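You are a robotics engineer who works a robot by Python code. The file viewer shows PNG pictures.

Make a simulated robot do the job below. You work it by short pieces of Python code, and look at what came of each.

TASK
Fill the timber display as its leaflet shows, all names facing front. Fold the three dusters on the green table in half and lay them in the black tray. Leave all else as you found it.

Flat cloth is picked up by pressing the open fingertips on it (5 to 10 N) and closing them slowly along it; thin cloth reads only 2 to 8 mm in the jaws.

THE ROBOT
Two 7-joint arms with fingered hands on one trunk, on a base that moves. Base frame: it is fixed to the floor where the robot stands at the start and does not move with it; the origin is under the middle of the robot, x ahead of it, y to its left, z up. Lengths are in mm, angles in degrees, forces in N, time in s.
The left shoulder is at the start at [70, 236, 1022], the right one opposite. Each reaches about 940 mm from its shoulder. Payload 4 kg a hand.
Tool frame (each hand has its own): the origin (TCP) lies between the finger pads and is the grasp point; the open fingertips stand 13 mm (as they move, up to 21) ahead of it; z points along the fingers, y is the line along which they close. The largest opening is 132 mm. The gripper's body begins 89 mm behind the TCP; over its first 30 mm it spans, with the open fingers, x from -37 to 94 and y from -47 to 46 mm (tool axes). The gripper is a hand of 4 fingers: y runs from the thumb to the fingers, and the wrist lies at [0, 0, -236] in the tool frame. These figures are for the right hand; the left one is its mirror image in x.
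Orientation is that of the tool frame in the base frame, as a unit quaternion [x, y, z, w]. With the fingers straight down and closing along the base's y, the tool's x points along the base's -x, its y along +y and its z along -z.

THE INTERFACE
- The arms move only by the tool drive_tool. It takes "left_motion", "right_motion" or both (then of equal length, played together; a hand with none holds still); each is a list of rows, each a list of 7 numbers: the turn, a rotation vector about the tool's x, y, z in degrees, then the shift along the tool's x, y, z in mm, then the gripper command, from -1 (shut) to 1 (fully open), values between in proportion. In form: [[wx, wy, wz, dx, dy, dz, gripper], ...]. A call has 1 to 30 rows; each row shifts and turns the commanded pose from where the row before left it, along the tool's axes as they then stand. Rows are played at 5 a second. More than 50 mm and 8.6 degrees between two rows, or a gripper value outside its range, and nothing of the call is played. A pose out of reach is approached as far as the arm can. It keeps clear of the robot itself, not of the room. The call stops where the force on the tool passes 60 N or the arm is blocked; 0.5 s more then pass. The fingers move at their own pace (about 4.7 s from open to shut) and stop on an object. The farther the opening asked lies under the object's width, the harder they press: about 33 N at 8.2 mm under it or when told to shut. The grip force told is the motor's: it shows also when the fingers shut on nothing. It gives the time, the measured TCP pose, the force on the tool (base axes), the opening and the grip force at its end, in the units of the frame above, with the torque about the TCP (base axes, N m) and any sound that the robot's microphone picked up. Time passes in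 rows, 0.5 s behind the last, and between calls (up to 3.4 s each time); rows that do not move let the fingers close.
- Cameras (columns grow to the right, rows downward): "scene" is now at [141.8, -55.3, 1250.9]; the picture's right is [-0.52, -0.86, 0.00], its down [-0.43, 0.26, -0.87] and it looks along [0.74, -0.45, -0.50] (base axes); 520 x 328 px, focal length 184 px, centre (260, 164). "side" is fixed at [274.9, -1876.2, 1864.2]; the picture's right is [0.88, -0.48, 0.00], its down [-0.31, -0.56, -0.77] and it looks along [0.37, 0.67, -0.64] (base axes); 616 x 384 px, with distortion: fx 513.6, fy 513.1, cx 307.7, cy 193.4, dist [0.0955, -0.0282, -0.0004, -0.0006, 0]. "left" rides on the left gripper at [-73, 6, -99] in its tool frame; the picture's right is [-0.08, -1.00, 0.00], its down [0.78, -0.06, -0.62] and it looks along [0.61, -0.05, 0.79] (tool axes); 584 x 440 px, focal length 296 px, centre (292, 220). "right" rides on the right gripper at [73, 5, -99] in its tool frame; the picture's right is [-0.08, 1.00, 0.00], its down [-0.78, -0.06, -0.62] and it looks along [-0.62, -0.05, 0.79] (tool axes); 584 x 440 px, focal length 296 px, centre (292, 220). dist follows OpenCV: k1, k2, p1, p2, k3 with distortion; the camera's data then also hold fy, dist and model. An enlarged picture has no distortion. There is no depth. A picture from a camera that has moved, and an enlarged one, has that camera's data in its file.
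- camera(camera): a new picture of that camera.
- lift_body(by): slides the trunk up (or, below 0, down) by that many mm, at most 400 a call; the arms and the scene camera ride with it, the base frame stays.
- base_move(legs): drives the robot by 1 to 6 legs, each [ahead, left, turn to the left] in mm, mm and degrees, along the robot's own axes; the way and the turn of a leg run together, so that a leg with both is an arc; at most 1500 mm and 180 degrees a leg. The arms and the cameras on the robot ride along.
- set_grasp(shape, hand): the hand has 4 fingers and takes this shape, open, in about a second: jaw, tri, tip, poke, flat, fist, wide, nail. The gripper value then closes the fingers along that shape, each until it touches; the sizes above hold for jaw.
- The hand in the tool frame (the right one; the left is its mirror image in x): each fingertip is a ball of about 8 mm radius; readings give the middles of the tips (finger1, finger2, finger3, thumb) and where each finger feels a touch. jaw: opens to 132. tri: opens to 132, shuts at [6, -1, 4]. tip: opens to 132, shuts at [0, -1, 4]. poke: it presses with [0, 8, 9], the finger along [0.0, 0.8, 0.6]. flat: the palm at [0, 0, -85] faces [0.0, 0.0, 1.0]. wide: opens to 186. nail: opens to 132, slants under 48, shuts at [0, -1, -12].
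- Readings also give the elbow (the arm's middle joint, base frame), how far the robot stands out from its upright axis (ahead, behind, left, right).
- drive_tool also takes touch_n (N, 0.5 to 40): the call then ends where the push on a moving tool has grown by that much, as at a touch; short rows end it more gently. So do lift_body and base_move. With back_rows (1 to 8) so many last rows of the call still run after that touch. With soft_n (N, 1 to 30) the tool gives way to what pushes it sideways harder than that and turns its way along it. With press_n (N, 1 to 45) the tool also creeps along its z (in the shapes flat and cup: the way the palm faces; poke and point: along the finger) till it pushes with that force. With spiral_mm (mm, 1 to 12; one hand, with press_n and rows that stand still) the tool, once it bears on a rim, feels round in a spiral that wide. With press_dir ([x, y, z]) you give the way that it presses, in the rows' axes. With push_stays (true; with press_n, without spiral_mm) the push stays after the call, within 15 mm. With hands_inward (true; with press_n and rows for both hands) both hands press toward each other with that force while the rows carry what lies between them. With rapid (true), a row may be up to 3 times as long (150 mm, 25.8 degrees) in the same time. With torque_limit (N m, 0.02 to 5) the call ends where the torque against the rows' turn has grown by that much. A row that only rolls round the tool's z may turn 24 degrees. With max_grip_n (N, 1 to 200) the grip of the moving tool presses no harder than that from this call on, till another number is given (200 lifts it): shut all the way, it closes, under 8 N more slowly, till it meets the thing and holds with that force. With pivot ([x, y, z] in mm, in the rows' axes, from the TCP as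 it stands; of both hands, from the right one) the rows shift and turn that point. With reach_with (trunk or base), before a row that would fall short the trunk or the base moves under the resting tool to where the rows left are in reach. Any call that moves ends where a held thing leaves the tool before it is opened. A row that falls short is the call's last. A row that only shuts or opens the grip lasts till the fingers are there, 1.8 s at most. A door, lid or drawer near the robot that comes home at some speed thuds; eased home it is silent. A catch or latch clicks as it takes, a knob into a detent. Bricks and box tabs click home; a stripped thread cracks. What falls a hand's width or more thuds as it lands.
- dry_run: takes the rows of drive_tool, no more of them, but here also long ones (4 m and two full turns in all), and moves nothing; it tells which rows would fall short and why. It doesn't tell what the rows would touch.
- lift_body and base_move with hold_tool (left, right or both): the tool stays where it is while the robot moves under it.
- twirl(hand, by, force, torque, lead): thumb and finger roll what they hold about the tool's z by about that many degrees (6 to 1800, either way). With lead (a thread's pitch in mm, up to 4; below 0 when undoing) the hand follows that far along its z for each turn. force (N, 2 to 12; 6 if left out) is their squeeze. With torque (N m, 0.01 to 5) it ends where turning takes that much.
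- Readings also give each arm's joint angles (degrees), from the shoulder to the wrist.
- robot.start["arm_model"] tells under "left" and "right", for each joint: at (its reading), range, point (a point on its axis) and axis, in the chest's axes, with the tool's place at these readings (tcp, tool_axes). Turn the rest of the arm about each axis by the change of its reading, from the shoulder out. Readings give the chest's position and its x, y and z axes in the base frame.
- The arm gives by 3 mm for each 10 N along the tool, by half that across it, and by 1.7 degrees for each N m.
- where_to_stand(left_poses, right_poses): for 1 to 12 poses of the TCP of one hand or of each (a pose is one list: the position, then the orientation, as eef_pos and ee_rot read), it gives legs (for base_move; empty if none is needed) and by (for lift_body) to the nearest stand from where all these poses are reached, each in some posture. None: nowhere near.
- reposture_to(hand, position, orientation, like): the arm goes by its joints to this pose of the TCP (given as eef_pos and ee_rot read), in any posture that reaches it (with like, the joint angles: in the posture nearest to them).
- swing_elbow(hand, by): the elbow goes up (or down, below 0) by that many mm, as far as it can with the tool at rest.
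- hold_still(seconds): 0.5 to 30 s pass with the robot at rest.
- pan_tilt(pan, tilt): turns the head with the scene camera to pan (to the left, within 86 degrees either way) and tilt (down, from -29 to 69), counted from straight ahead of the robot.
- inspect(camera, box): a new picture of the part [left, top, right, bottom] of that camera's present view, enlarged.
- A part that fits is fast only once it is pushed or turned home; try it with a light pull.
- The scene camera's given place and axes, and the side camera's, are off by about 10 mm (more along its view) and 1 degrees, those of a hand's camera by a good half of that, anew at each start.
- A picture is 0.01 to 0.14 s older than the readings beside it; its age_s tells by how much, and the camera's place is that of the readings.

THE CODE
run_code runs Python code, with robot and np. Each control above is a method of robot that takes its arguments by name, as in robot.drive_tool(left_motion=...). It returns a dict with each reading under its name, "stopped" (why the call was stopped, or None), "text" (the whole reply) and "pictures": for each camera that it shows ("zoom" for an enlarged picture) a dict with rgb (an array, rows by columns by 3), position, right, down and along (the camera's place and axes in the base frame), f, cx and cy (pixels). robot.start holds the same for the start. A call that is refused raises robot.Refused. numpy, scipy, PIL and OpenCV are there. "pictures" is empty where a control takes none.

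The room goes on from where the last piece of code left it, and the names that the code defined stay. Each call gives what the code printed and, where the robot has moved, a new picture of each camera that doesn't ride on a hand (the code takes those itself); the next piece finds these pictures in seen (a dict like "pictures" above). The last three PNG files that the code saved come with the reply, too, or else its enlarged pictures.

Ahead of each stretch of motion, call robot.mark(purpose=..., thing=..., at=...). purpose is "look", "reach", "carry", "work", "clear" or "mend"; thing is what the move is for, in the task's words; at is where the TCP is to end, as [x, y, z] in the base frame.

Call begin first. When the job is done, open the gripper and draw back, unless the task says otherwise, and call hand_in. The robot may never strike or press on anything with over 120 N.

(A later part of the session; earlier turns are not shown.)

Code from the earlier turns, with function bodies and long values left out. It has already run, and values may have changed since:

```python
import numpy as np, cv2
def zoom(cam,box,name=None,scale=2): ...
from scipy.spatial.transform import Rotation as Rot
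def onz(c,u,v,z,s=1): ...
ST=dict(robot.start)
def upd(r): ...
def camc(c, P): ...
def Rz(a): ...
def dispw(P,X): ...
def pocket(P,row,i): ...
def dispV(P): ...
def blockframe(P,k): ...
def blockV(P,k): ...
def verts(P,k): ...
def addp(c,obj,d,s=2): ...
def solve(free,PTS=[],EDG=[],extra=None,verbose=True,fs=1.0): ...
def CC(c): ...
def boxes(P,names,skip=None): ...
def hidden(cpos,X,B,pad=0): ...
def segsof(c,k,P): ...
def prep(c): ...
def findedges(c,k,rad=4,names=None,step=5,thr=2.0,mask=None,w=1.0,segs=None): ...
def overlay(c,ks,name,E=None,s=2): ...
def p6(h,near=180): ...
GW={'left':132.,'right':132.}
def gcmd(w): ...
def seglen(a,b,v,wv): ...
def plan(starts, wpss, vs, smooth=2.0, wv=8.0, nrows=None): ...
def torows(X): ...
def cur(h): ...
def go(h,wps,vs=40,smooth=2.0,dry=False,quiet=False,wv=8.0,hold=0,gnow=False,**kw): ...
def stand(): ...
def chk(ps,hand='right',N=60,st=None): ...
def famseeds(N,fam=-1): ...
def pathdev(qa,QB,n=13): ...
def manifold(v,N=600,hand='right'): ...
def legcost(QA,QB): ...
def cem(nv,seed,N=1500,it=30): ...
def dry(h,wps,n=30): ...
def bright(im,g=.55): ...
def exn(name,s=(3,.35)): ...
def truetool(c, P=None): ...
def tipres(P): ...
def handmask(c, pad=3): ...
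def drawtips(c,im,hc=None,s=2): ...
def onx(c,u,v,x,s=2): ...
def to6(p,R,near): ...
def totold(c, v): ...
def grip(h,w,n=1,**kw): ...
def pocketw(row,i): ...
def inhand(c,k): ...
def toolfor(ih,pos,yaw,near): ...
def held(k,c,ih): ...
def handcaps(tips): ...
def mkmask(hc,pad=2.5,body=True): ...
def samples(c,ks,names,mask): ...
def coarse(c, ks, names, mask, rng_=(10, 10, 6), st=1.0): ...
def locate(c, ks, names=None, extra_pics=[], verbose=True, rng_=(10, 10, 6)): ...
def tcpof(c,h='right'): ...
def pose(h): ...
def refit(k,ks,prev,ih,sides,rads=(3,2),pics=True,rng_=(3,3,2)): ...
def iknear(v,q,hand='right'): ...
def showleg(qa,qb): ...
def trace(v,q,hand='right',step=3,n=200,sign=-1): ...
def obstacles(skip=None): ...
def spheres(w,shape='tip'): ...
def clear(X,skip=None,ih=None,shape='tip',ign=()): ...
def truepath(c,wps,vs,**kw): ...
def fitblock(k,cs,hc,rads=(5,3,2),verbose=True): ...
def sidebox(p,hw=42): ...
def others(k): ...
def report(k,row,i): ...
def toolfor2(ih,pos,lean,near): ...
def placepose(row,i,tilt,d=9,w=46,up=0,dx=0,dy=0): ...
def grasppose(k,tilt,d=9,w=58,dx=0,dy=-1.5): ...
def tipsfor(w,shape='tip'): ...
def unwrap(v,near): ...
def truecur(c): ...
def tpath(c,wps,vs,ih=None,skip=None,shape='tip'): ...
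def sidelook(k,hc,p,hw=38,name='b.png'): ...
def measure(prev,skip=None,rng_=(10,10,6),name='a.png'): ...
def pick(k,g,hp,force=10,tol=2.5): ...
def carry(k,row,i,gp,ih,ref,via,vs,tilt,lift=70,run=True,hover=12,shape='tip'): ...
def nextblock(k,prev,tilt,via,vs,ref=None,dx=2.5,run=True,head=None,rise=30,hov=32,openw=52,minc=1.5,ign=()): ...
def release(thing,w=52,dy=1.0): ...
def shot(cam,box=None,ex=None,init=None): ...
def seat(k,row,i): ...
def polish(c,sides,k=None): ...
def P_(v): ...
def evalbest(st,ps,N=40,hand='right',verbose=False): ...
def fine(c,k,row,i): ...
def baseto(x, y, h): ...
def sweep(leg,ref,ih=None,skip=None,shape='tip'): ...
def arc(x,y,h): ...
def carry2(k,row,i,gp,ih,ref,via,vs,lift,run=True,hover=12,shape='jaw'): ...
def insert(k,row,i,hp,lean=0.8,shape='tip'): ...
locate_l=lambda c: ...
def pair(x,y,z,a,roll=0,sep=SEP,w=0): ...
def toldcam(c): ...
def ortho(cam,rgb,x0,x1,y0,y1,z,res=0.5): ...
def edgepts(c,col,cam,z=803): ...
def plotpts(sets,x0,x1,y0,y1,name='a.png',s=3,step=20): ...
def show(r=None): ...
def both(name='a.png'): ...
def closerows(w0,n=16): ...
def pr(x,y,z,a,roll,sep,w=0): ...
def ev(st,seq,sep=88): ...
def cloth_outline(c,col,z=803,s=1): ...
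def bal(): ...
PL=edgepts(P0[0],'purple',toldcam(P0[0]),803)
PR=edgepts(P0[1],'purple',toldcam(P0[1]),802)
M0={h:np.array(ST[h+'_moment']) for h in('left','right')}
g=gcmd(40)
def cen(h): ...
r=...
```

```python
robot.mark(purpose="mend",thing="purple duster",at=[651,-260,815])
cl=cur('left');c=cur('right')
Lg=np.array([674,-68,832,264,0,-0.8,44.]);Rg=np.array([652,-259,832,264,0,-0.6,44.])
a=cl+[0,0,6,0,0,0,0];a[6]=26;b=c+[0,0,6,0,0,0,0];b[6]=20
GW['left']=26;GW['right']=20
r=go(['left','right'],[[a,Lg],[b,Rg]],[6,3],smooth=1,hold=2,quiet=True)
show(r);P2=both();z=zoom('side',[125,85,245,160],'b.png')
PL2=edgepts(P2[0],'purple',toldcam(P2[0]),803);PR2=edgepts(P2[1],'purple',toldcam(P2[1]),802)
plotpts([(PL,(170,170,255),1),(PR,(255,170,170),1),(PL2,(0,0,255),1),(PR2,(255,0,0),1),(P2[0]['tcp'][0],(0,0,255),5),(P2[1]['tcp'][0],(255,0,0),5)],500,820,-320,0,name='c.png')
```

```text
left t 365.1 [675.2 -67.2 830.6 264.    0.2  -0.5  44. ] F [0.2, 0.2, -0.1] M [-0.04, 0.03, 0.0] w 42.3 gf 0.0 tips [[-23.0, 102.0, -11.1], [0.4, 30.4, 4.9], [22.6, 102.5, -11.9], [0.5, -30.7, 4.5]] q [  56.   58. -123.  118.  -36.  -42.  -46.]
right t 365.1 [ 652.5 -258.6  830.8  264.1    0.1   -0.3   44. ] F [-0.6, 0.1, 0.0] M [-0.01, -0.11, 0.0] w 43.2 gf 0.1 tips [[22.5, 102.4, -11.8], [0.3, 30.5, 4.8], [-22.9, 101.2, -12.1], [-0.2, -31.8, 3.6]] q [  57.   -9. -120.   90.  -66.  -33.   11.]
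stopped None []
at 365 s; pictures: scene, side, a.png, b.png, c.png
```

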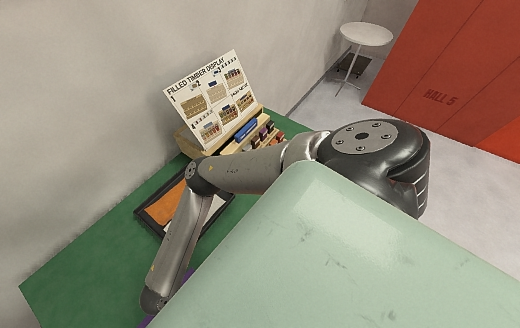

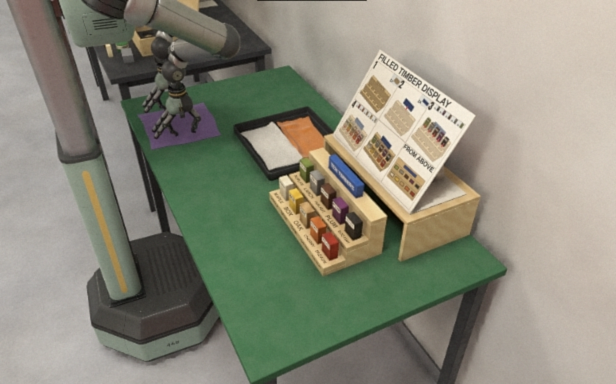

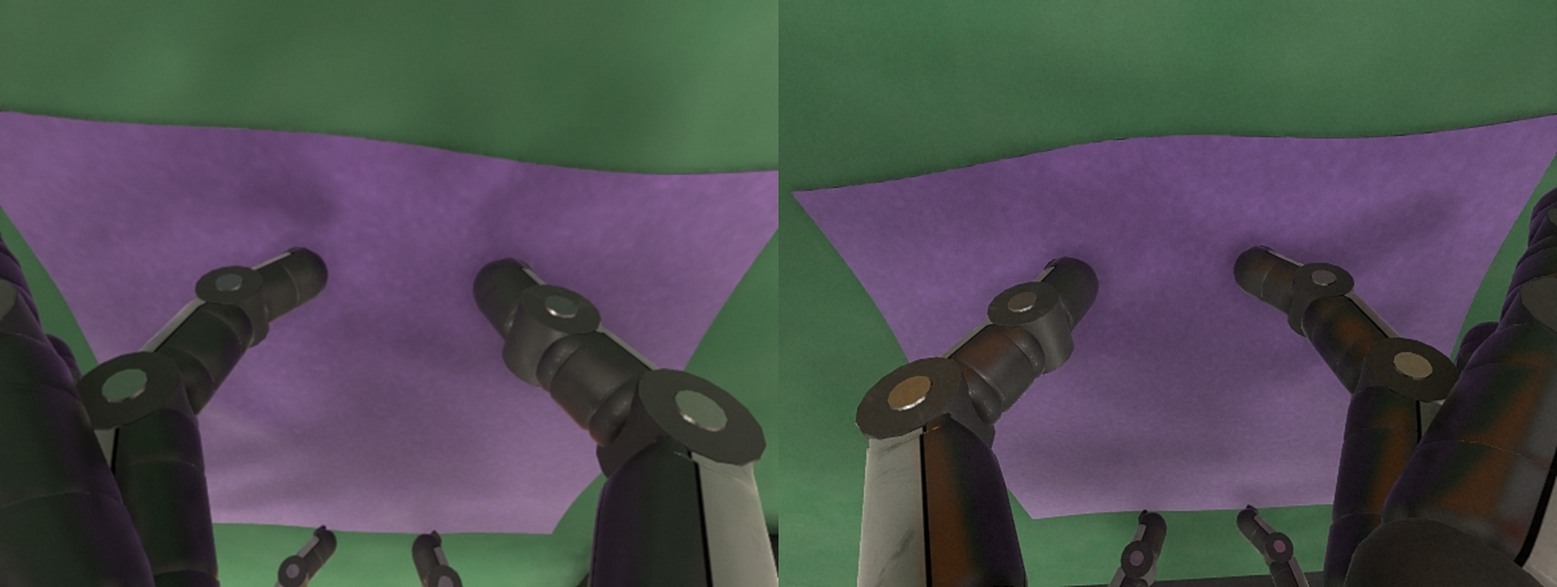

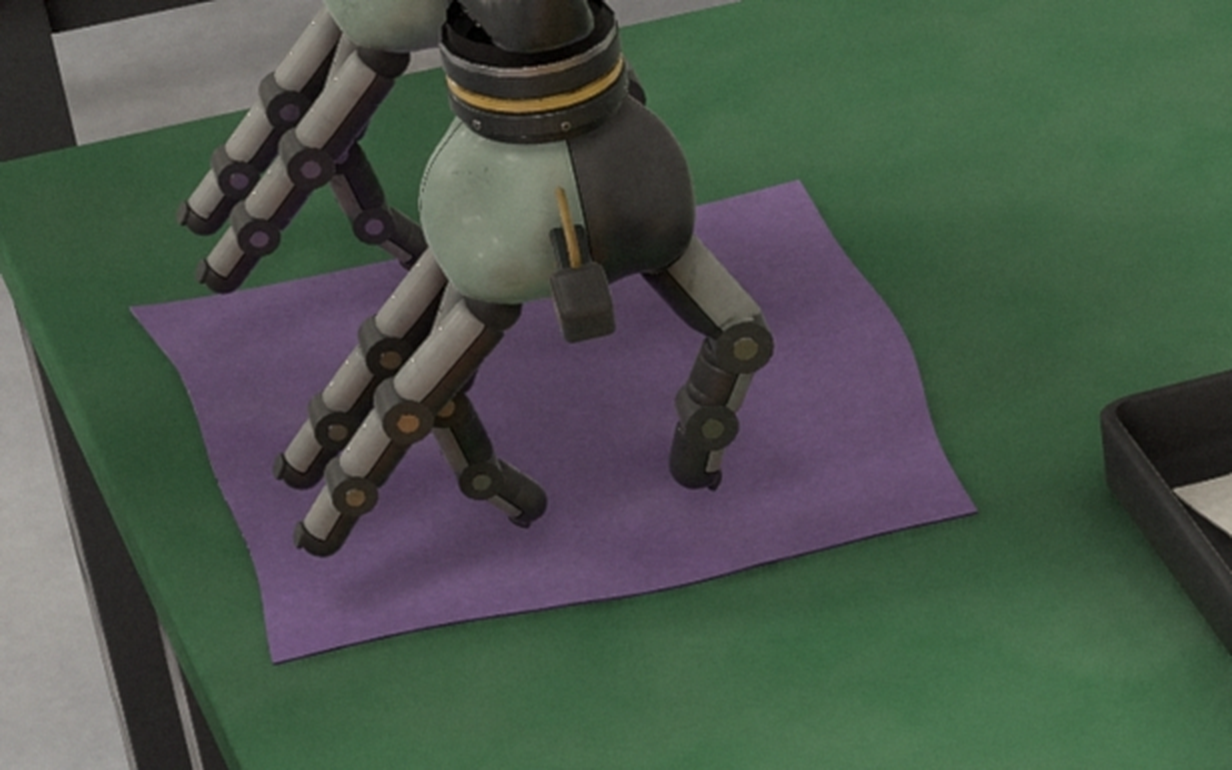

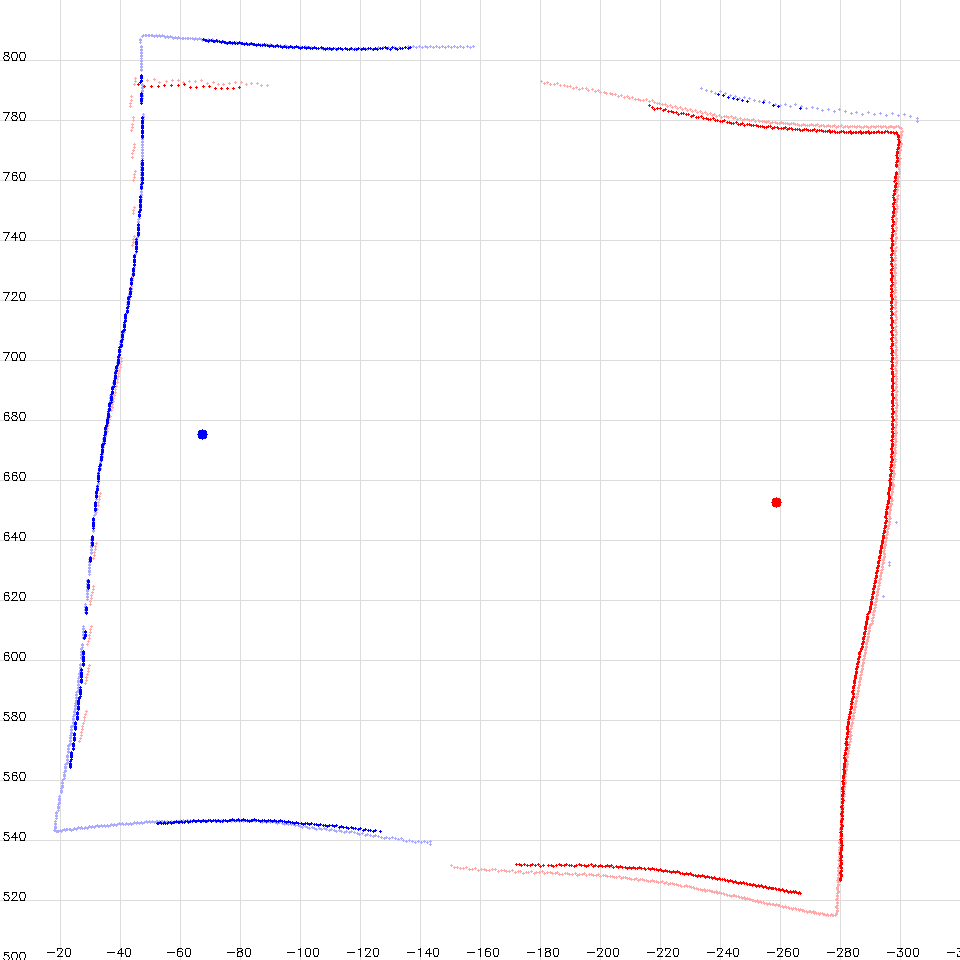

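```python
Lg=np.array([674,-68,819,264,0,-1.2,52.]);Rg=np.array([650,-258,819,264,0,-1.4,52.])
go(['left','right'],[[Lg],[Rg]],[6],smooth=1,quiet=True,gnow=True)
M0={h:np.array(ST[h+'_moment']) for h in('left','right')};print(M0)
g=gcmd(52)
r=upd(robot.drive_tool(left_motion=[[0,0,0,0,0,0,g]]*6,right_motion=[[0,0,0,0,0,0,g]]*6,press_n=10,max_grip_n=7.5))
show(r);bal()
```

```text
{'left': array([-0.1,  0.1,  0. ]), 'right': array([-0. , -0.1,  0. ])}
left t 368.1 [674.2 -68.5 815.4 264.   -0.1  -0.8  52. ] F [-0.7, 2.1, 9.2] M [0.0, -0.11, 0.03] w 51.9 gf 0.1 tips [[-23.0, 102.0, -11.1], [-0.5, 34.0, 4.7], [22.6, 102.5, -11.9], [0.3, -35.4, 2.9]] q [  54.   57. -123.  116.  -33.  -40.  -48.]
right t 368.1 [ 650.2 -258.1  815.6  264.1   -0.3   -1.1   52. ] F [-0.1, -2.1, 8.1] M [-0.01, -0.27, -0.06] w 52.2 gf 0.0 tips [[22.5, 102.4, -11.8], [0.1, 34.4, 5.4], [-22.9, 101.2, -12.1], [-0.1, -35.5, 3.3]] q [  55.  -10. -121.   87.  -64.  -32.    8.]
stopped None []
left z 815.4 Fz 9.2 centre toward thumb (mm) 18.3
right z 815.7 Fz 8.1 centre toward thumb (mm) 21.1
at 368 s; pictures: scene, side
```

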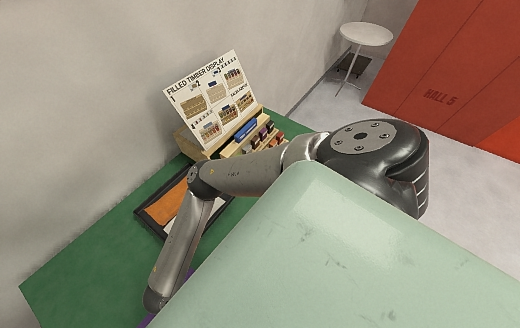

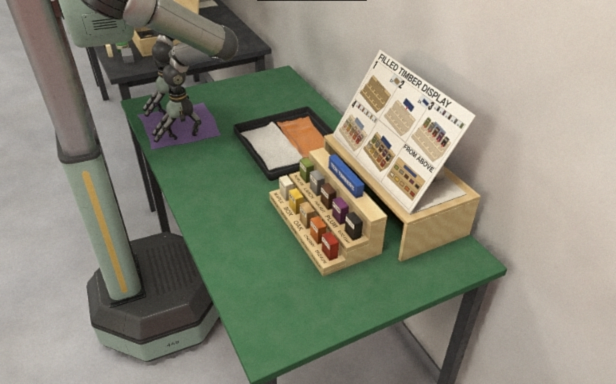

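```python
rows=[[0.35,0,0,0,0,0.4,g]]+[[0,0,0,0,0,0,g]]*2+[[0,0,0,0,0,0,-1]]*3
r=upd(robot.drive_tool(left_motion=rows,right_motion=rows,press_n=10.5,max_grip_n=7.5));GW['left']=GW['right']=0
show(r);P3=both();z=zoom('side',[125,85,245,160],'b.png')
```

```text
left t 370.2 [676.6 -69.1 815.9 264.2  -0.2  -0.5   0. ] F [-0.6, 0.2, 2.2] M [-0.01, 0.1, 0.01] w 33.6 gf 0.1 tips [[-23.2, 98.5, -7.9], [0.1, 20.3, 5.2], [23.3, 102.2, -12.0], [-0.2, -30.9, 2.7]] q [  54.   57. -123.  116.  -33.  -41.  -48.]
right t 370.2 [ 649.6 -257.9  816.6  264.    -0.    -1.1    0. ] F [-0.4, 0.2, 0.1] M [-0.02, -0.07, 0.0] w 36.0 gf 7.3 tips [[21.7, 96.3, -7.4], [-0.1, 19.1, 3.0], [-23.3, 97.6, -7.0], [-0.1, -26.1, 1.9]] q [  55.   -9. -121.   87.  -64.  -32.    8.]
stopped stopped in row 4 (left hand): the held thing left the tool; the commanded pose is now the measured one []
at 372 s; pictures: scene, side, a.png, b.png
```

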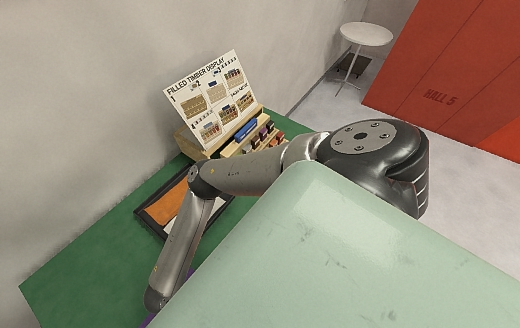

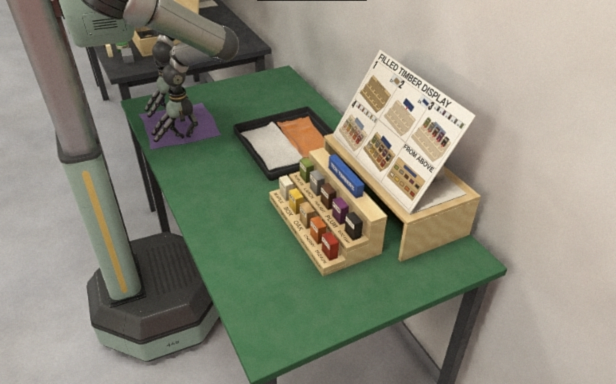

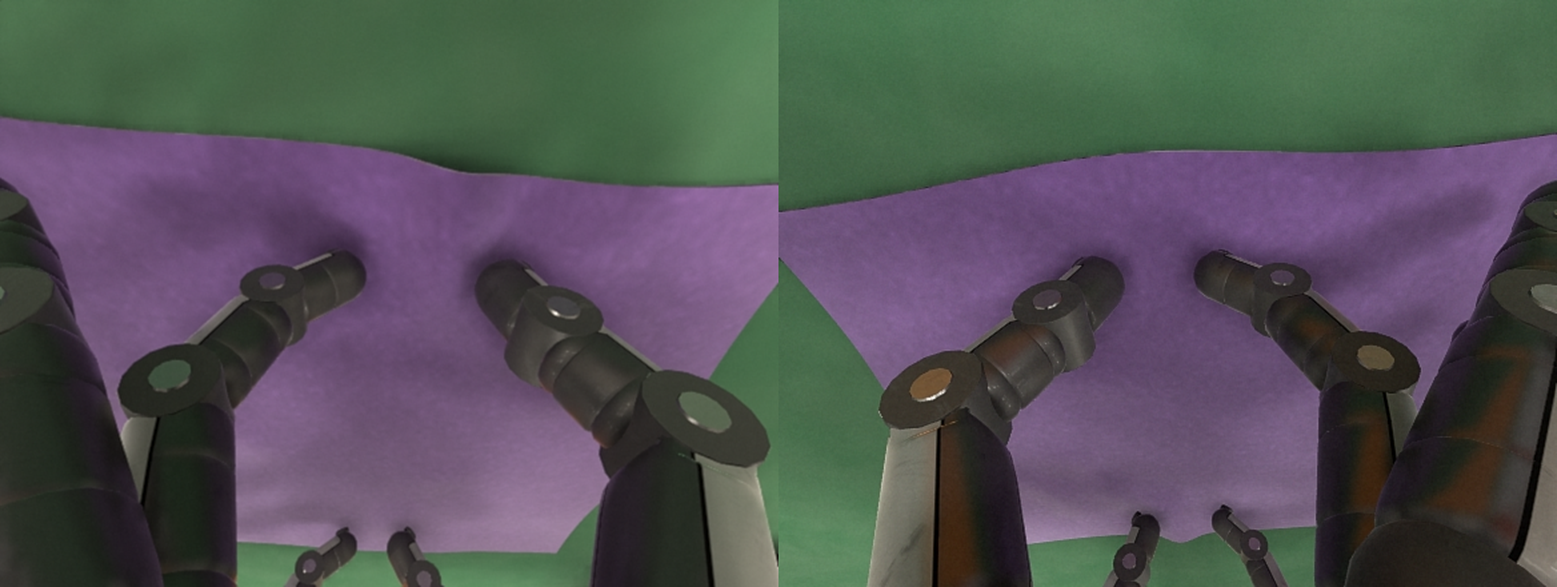

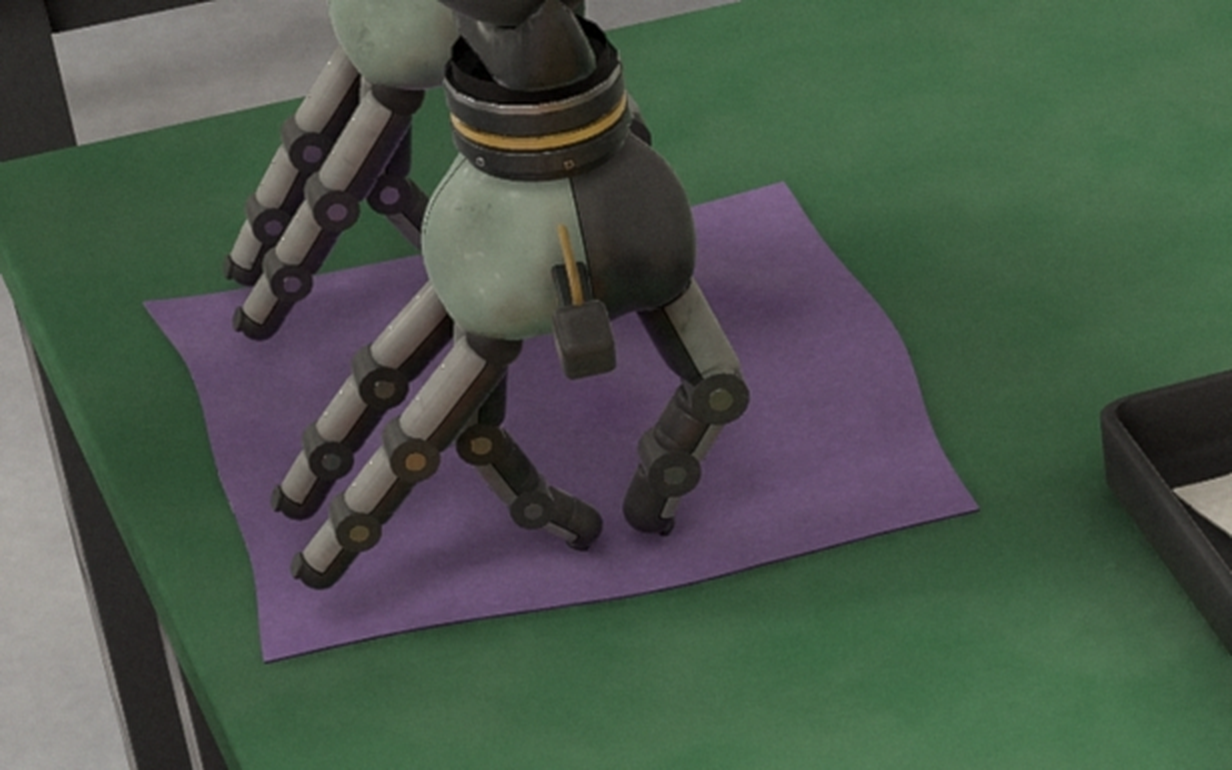

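```python
PL2=edgepts(P3[0],'purple',toldcam(P3[0]),803);PR2=edgepts(P3[1],'purple',toldcam(P3[1]),802)
plotpts([(PL,(170,170,255),1),(PR,(255,170,170),1),(PL2,(0,0,255),1),(PR2,(255,0,0),1),(P3[0]['tcp'][0],(0,0,255),5),(P3[1]['tcp'][0],(255,0,0),5)],500,820,-320,0,name='c.png')
a=zoom('right',[230,350,370,440],'a.png');b=zoom('left',[200,80,440,260],'b.png')
```

```text
at 372 s; pictures: c.png, a.png, b.png
```

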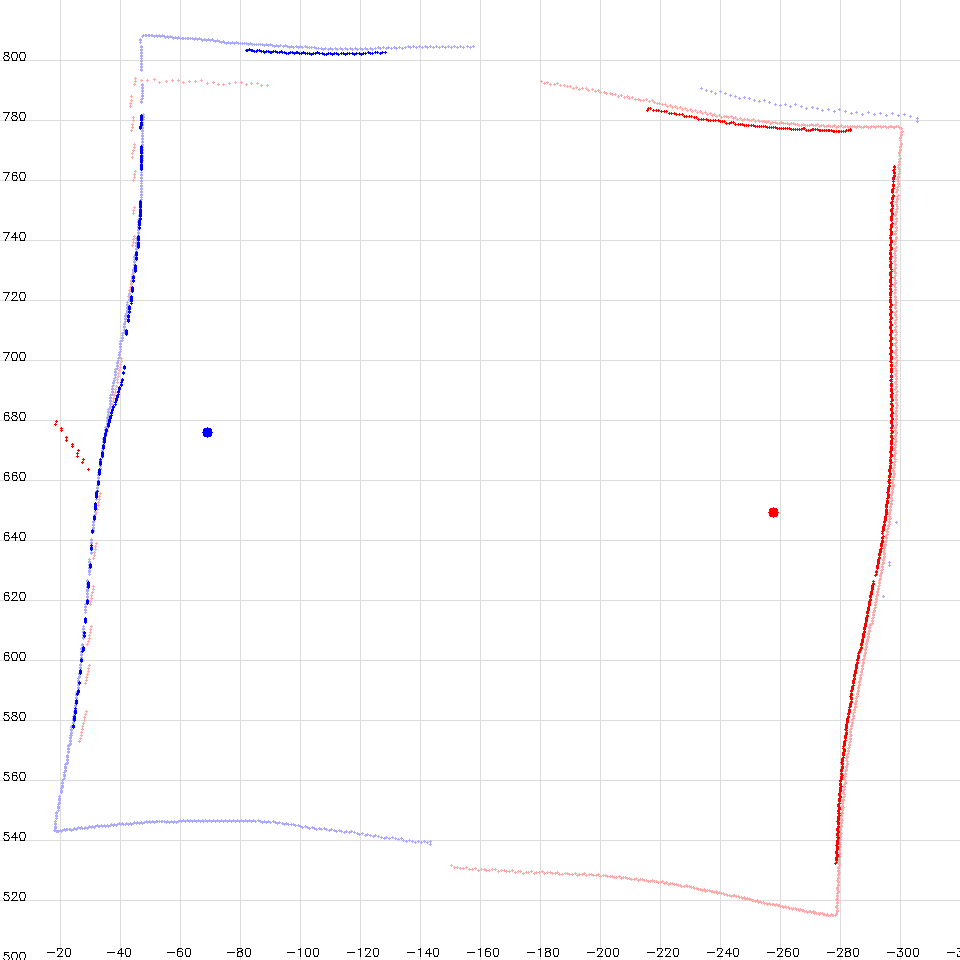

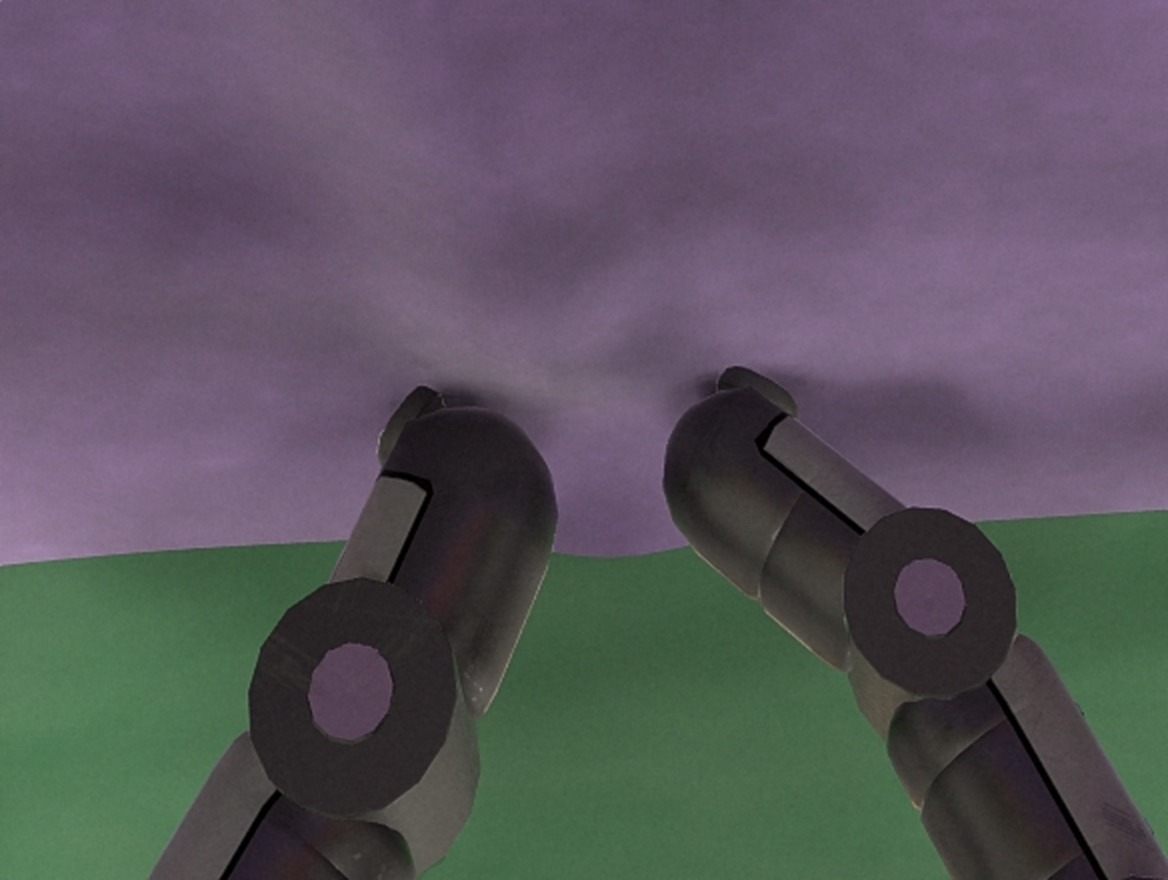

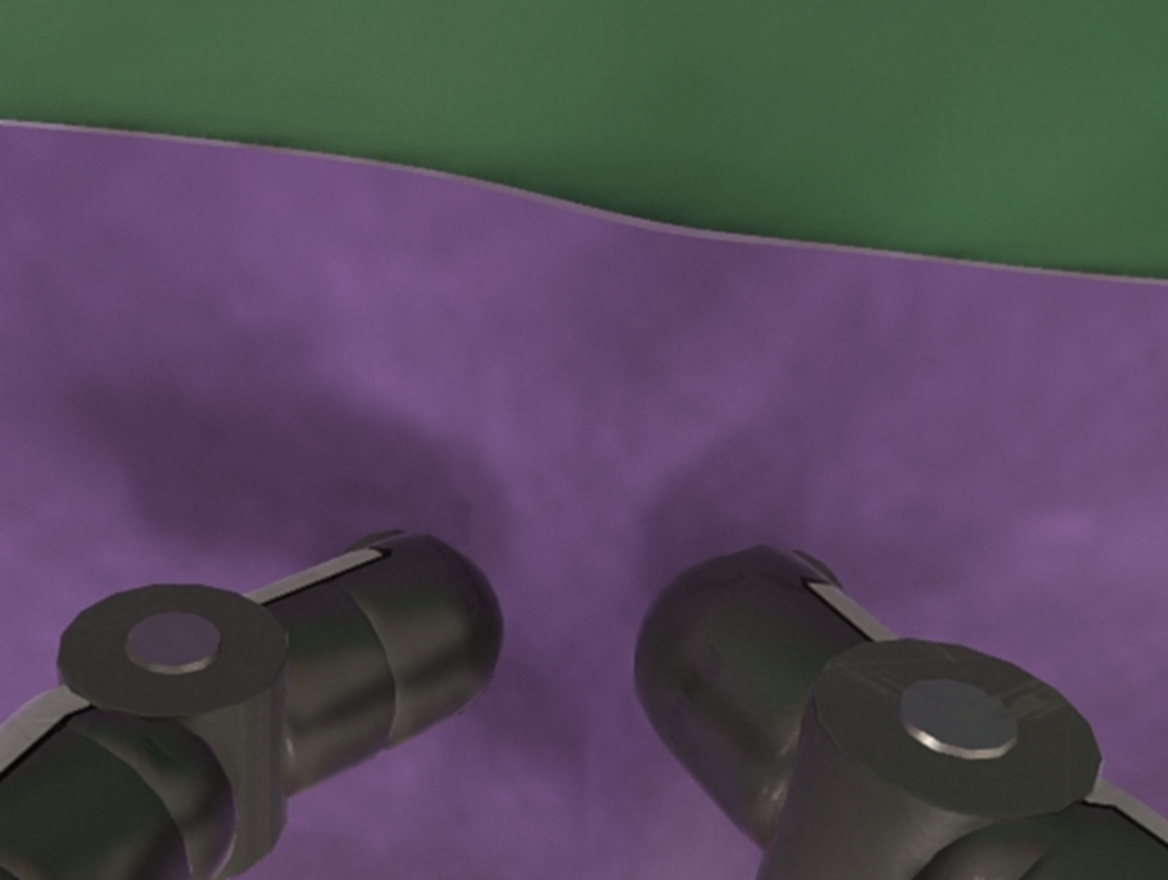

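```python
GW['left']=34;GW['right']=34
Lg=np.array([674,-68,819,264,0,-0.7,52.]);Rg=np.array([649.5,-258,819,264,0,-1.0,52.])
go(['left','right'],[[Lg],[Rg]],[1.2],smooth=1,quiet=True,gnow=True,hold=1)
M0={h:np.array(ST[h+'_moment']) for h in('left','right')};show()
g=gcmd(52)
r=upd(robot.drive_tool(left_motion=[[0,0,0,0,0,1.5,g]]*2+[[0,0,0,0,0,0,g]]*5,right_motion=[[0,0,0,0,0,1.5,g]]*2+[[0,0,0,0,0,0,g]]*5,press_n=16,max_grip_n=16))
show(r);bal()
```

```text
left t 374.1 [674.7 -67.9 817.8 264.2   0.1  -0.8  52. ] F [0.2, 0.4, 0.0] M [-0.05, 0.03, -0.01] w 53.6 gf 0.1 tips [[-23.6, 102.5, -11.9], [0.0, 34.9, 5.7], [23.7, 98.1, -7.9], [-0.1, -36.1, 3.9]] q [  54.   57. -123.  116.  -34.  -41.  -47.]
right t 374.1 [ 650.  -258.3  818.3  264.    -0.    -1.1   52. ] F [-1.0, -0.3, -0.2] M [0.05, -0.17, 0.0] w 52.8 gf 0.0 tips [[23.2, 102.5, -12.3], [0.3, 33.9, 5.2], [-23.8, 102.2, -12.2], [0.0, -35.7, 3.1]] q [  55.   -9. -121.   88.  -64.  -32.    9.]
left t 376.0 [678.4 -68.7 813.8 264.4   0.2   0.2  52. ] F [5.3, 1.9, 15.7] M [-0.05, -0.38, 0.04] w 40.0 gf 1.1 tips [[-22.7, 93.8, -5.4], [-0.9, 20.2, 3.2], [23.3, 90.9, -2.8], [-0.3, -31.9, 3.1]] q [  54.   57. -123.  115.  -32.  -41.  -48.]
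right t 376.0 [ 653.7 -258.4  814.1  263.8    0.1    0.2   52. ] F [5.0, -2.1, 15.6] M [-0.06, -0.58, -0.03] w 40.6 gf 1.0 tips [[22.7, 94.0, -4.6], [-0.3, 20.9, 3.0], [-22.2, 91.3, -3.2], [0.4, -32.7, 3.0]] q [  55.  -10. -122.   87.  -63.  -34.    8.]
stopped None [('left_touch', [None, None, None, [2.4, -34.8, 12.5]])]
left z 814.1 Fz 15.7 centre toward thumb (mm) 22.1
right z 814.2 Fz 15.6 centre toward thumb (mm) 22.4
at 376 s; pictures: scene, side
```

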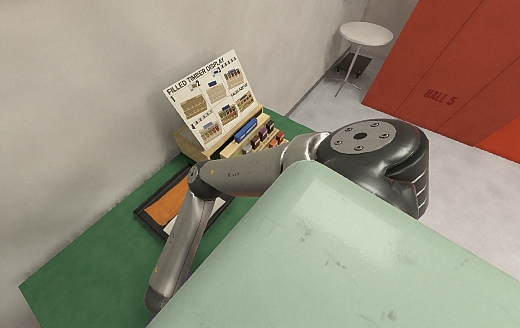

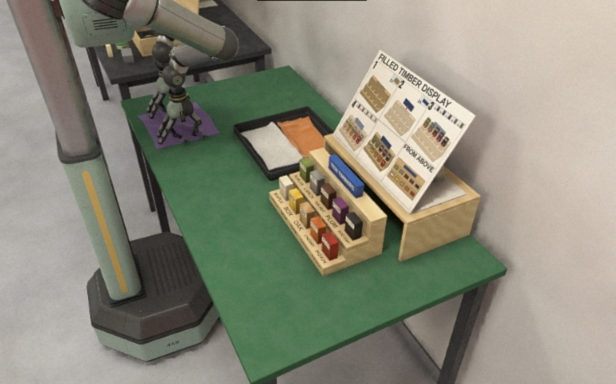

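```python
P4=both();z=zoom('side',[125,85,245,160],'b.png')
```

```text
at 376 s; pictures: a.png, b.png
```

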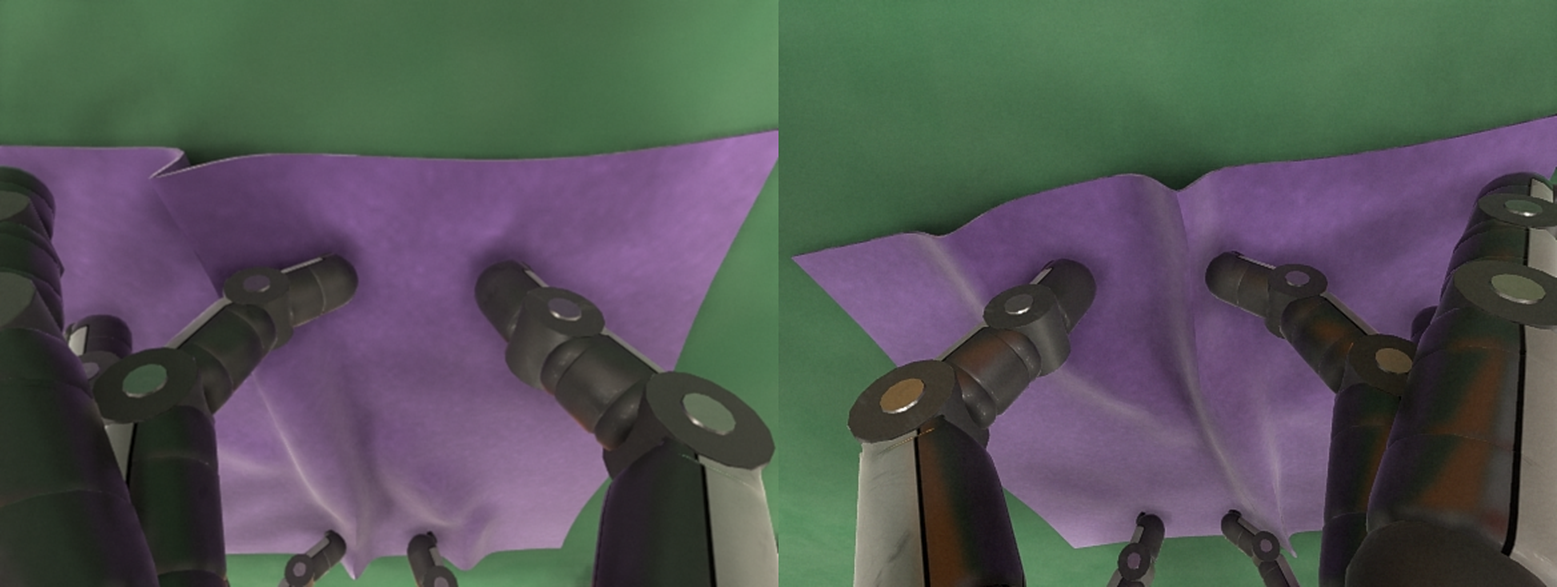

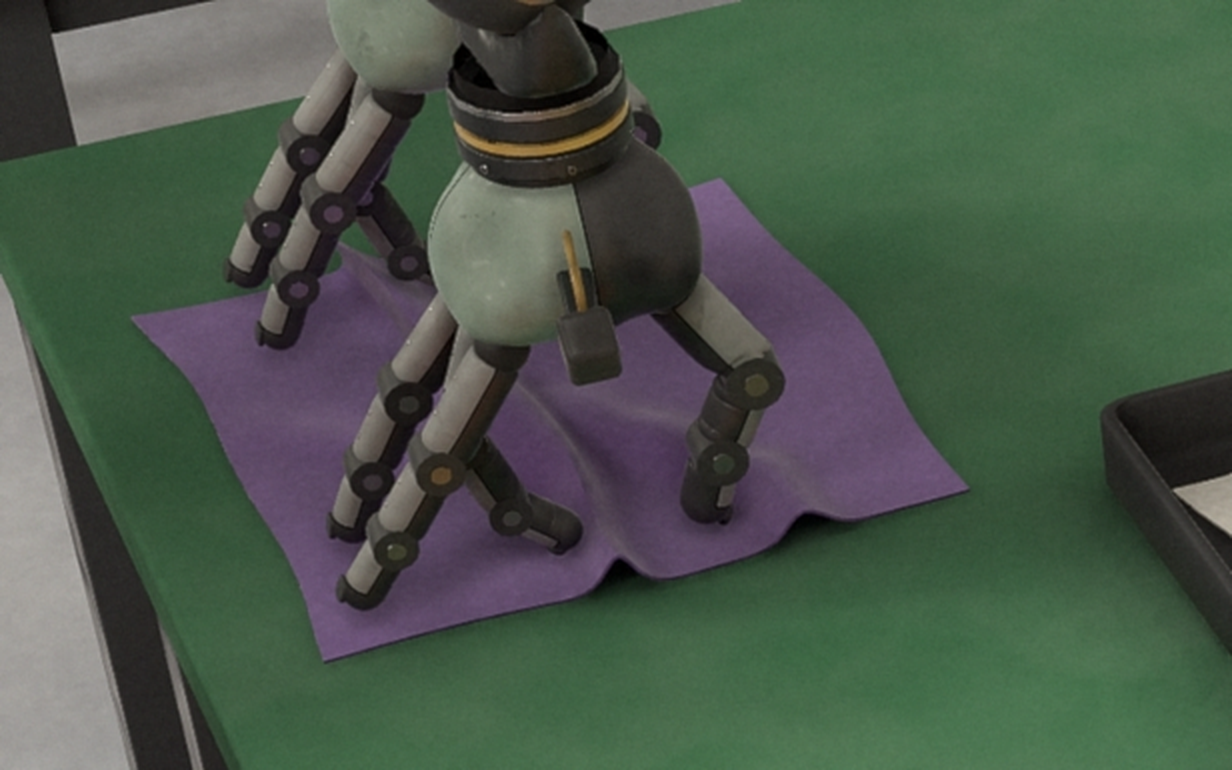

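```python
S1=shot('side',[125,85,245,160]);cs_=CC(S1)
for k_,(u,v,z_) in {'nl':(131,318,803),'fl':(723,179,803),'fr':(969,490,803),'nr':(325,661,803),'r1 base near':(592,595,803),'r1 crest':(618,557,818),'r1 base far':(655,579,803),'r2 near':(770,548,803),'r2 far':(850,521,803),'L ridge':(340,243,822)}.items():print(k_,onz(cs_,u,v,z_,2).round())
for k_,(u,v) in {'nl0':(131,304),'fl0':(802,180),'fr0':(980,511),'nr0':(250,664)}.items():print(k_,onz(cs_,u,v,803,2).round())
PL2=edgepts(P4[0],'purple',toldcam(P4[0]),803);PR2=edgepts(P4[1],'purple',toldcam(P4[1]),802)
def tipw(h):
    p=np.array(ST[h+'_eef_pos']);R=Rot.from_quat(ST[h+'_ee_rot']).as_matrix();return (np.array(ST[h+'_fingertips'])@R.T+p)[[1,3]]
print(tipw('left'),tipw('right'))
plotpts([(PL,(170,170,255),1),(PR,(255,170,170),1),(PL2,(0,0,255),1),(PR2,(255,0,0),1),(tipw('left'),(0,0,255),5),(tipw('right'),(255,0,0),5)],500,820,-320,0,name='c.png')
```

```text
nl [543. -28. 803.]
fl [779. -33. 803.]
fr [ 782. -291.  803.]
nr [ 543. -288.  803.]
r1 base near [ 639. -292.  803.]
r1 crest [ 649. -296.  818.]
r1 base far [ 662. -293.  803.]
r2 near [ 705. -293.  803.]
r2 far [ 737. -290.  803.]
L ridge [623. -44. 822.]
nl0 [546. -18. 803.]
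fl0 [806. -49. 803.]
fr0 [ 781. -306.  803.]
nr0 [ 520. -277.  803.]
[[658.6 -65.  810.8]
 [710.4 -70.7 811.1]] [[ 632.9 -256.1  811.1]
 [ 686.1 -262.5  811.3]]
at 376 s; pictures: c.png
```

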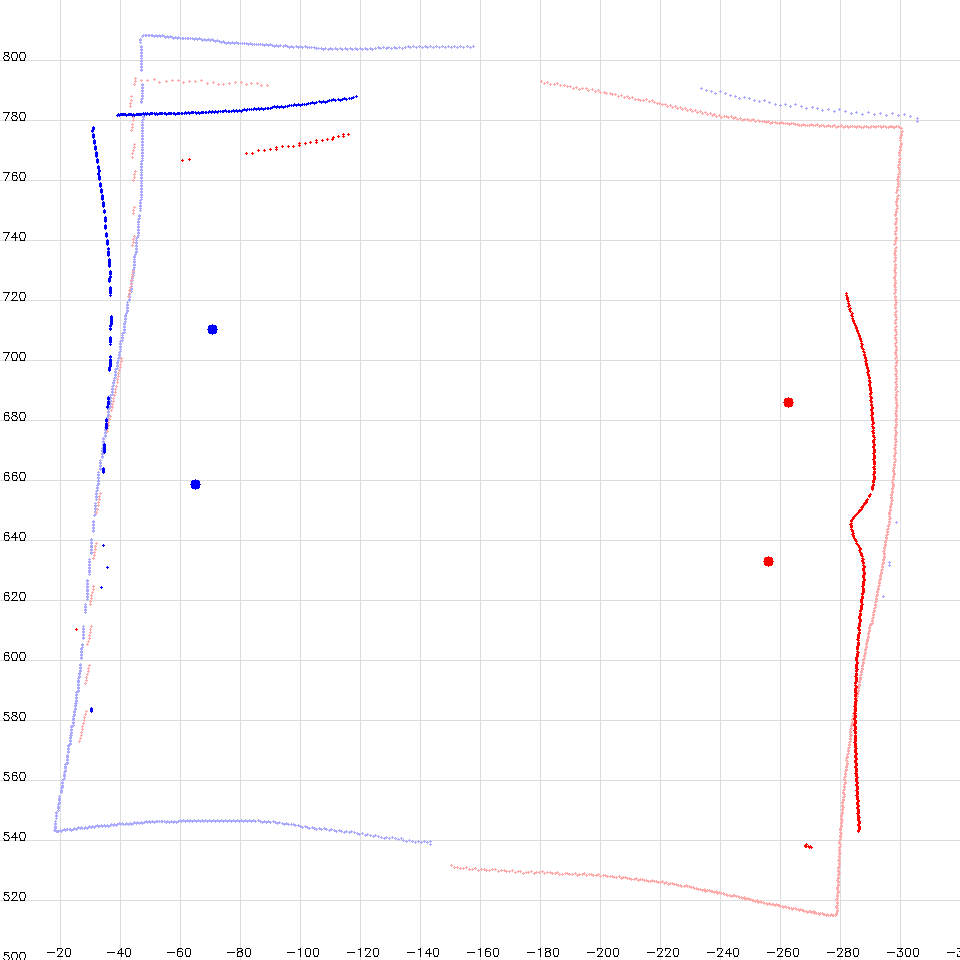

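```python
robot.mark(purpose="mend",thing="purple duster",at=[650,-258,813])
cl=cur('left');cl[6]=46;GW['left']=46
XL=plan([cl],[[cl+[0,0,0.8,0,0,-4,0],cl+[21,-6,0.8,0,0,-4,0]]],[4,3.2],smooth=0.5,nrows=11)[0]
rowsL=torows(XL);rowsR=[[0,0,0,0,0,0.15,-1]]*11
r=upd(robot.drive_tool(left_motion=rowsL,right_motion=rowsR,max_grip_n=12));GW['right']=0
show(r);P5=both();z=zoom('side',[125,85,245,160],'b.png')
```

```text
left t 378.2 [682.8 -68.9 817.6 264.3   0.1  -3.6  46. ] F [-3.1, 1.1, 7.2] M [-0.04, -0.15, 0.02] w 45.5 gf 0.2 tips [[-23.4, 101.7, -10.6], [-0.1, 31.7, 5.1], [22.6, 102.7, -12.0], [0.1, -32.7, 3.5]] q [  56.   56. -121.  114.  -40.  -36.  -44.]
right t 378.2 [ 653.5 -257.5  814.3  263.9    0.1   -0.1    0. ] F [0.6, -0.4, 2.4] M [0.07, -0.12, 0.0] w 9.6 gf 12.0 tips [[22.8, 78.9, 2.8], [-0.5, 2.2, -0.2], [-22.4, 78.5, 2.7], [-0.1, -11.6, 2.1]] q [  55.  -10. -121.   87.  -63.  -33.    8.]
stopped stopped in row 7 (left hand): the held thing left the tool; the commanded pose is now the measured one [('left_touch', [None, None, None, [1.2, -36.8, 14.9]])]
at 378 s; pictures: scene, side, a.png, b.png
```

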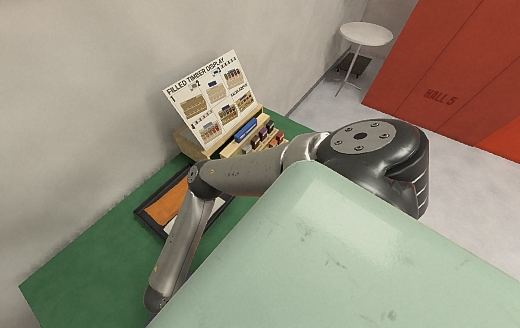

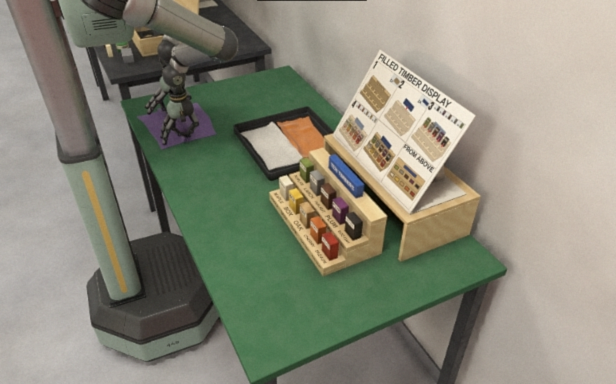

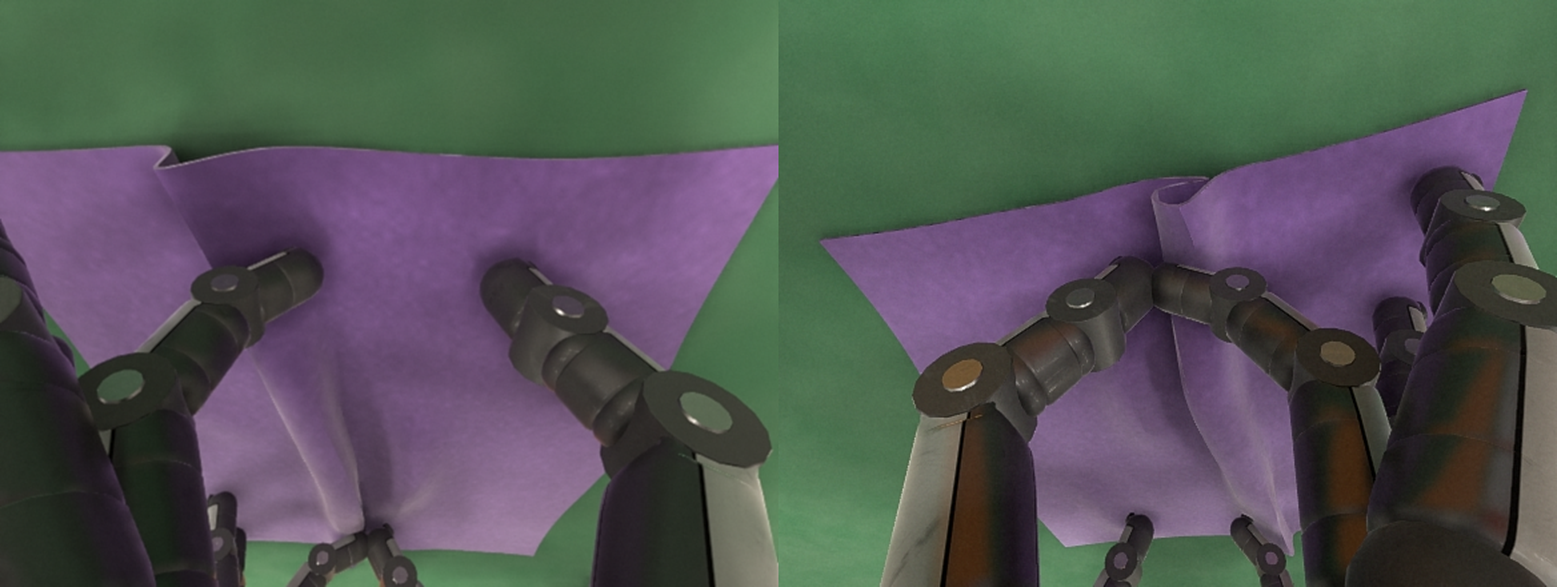

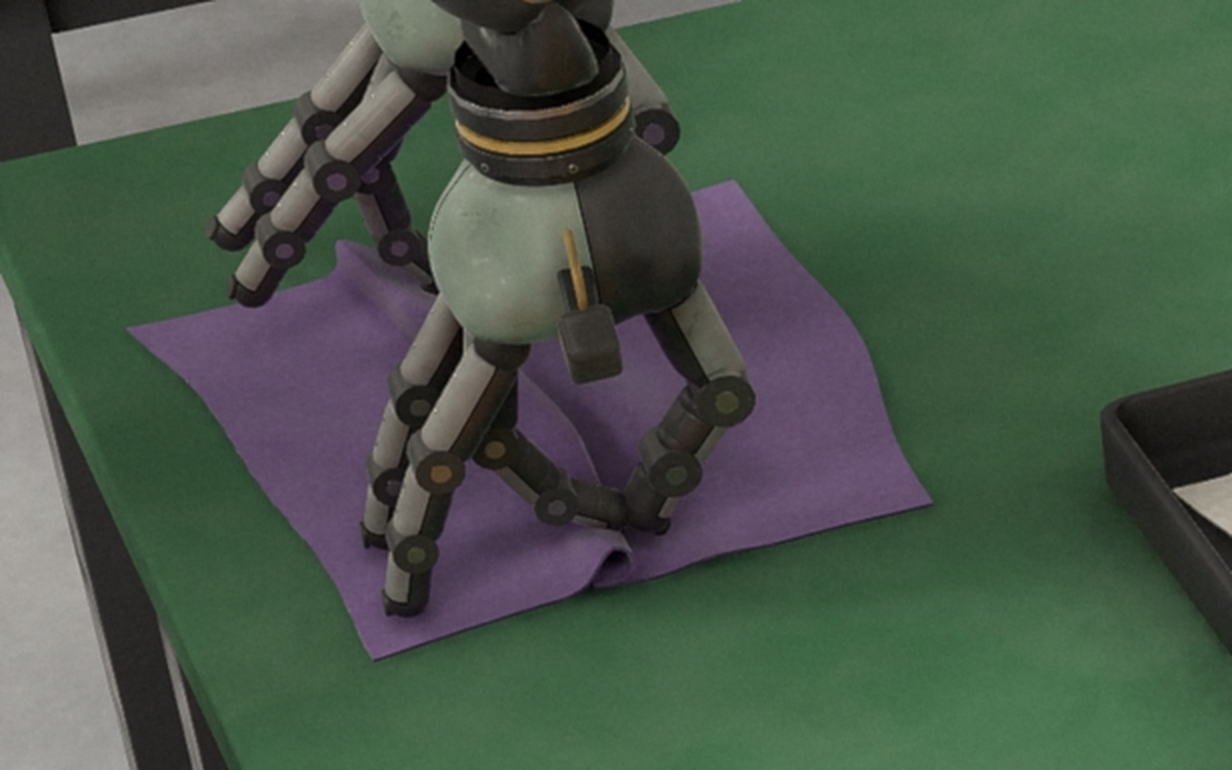

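```python
a=zoom('right',[210,110,390,300],'a.png');b=zoom('left',[215,370,335,440],'b.png');z=zoom('side',[168,125,208,152],'c.png')
```

```text
at 378 s; pictures: a.png, b.png, c.png
```

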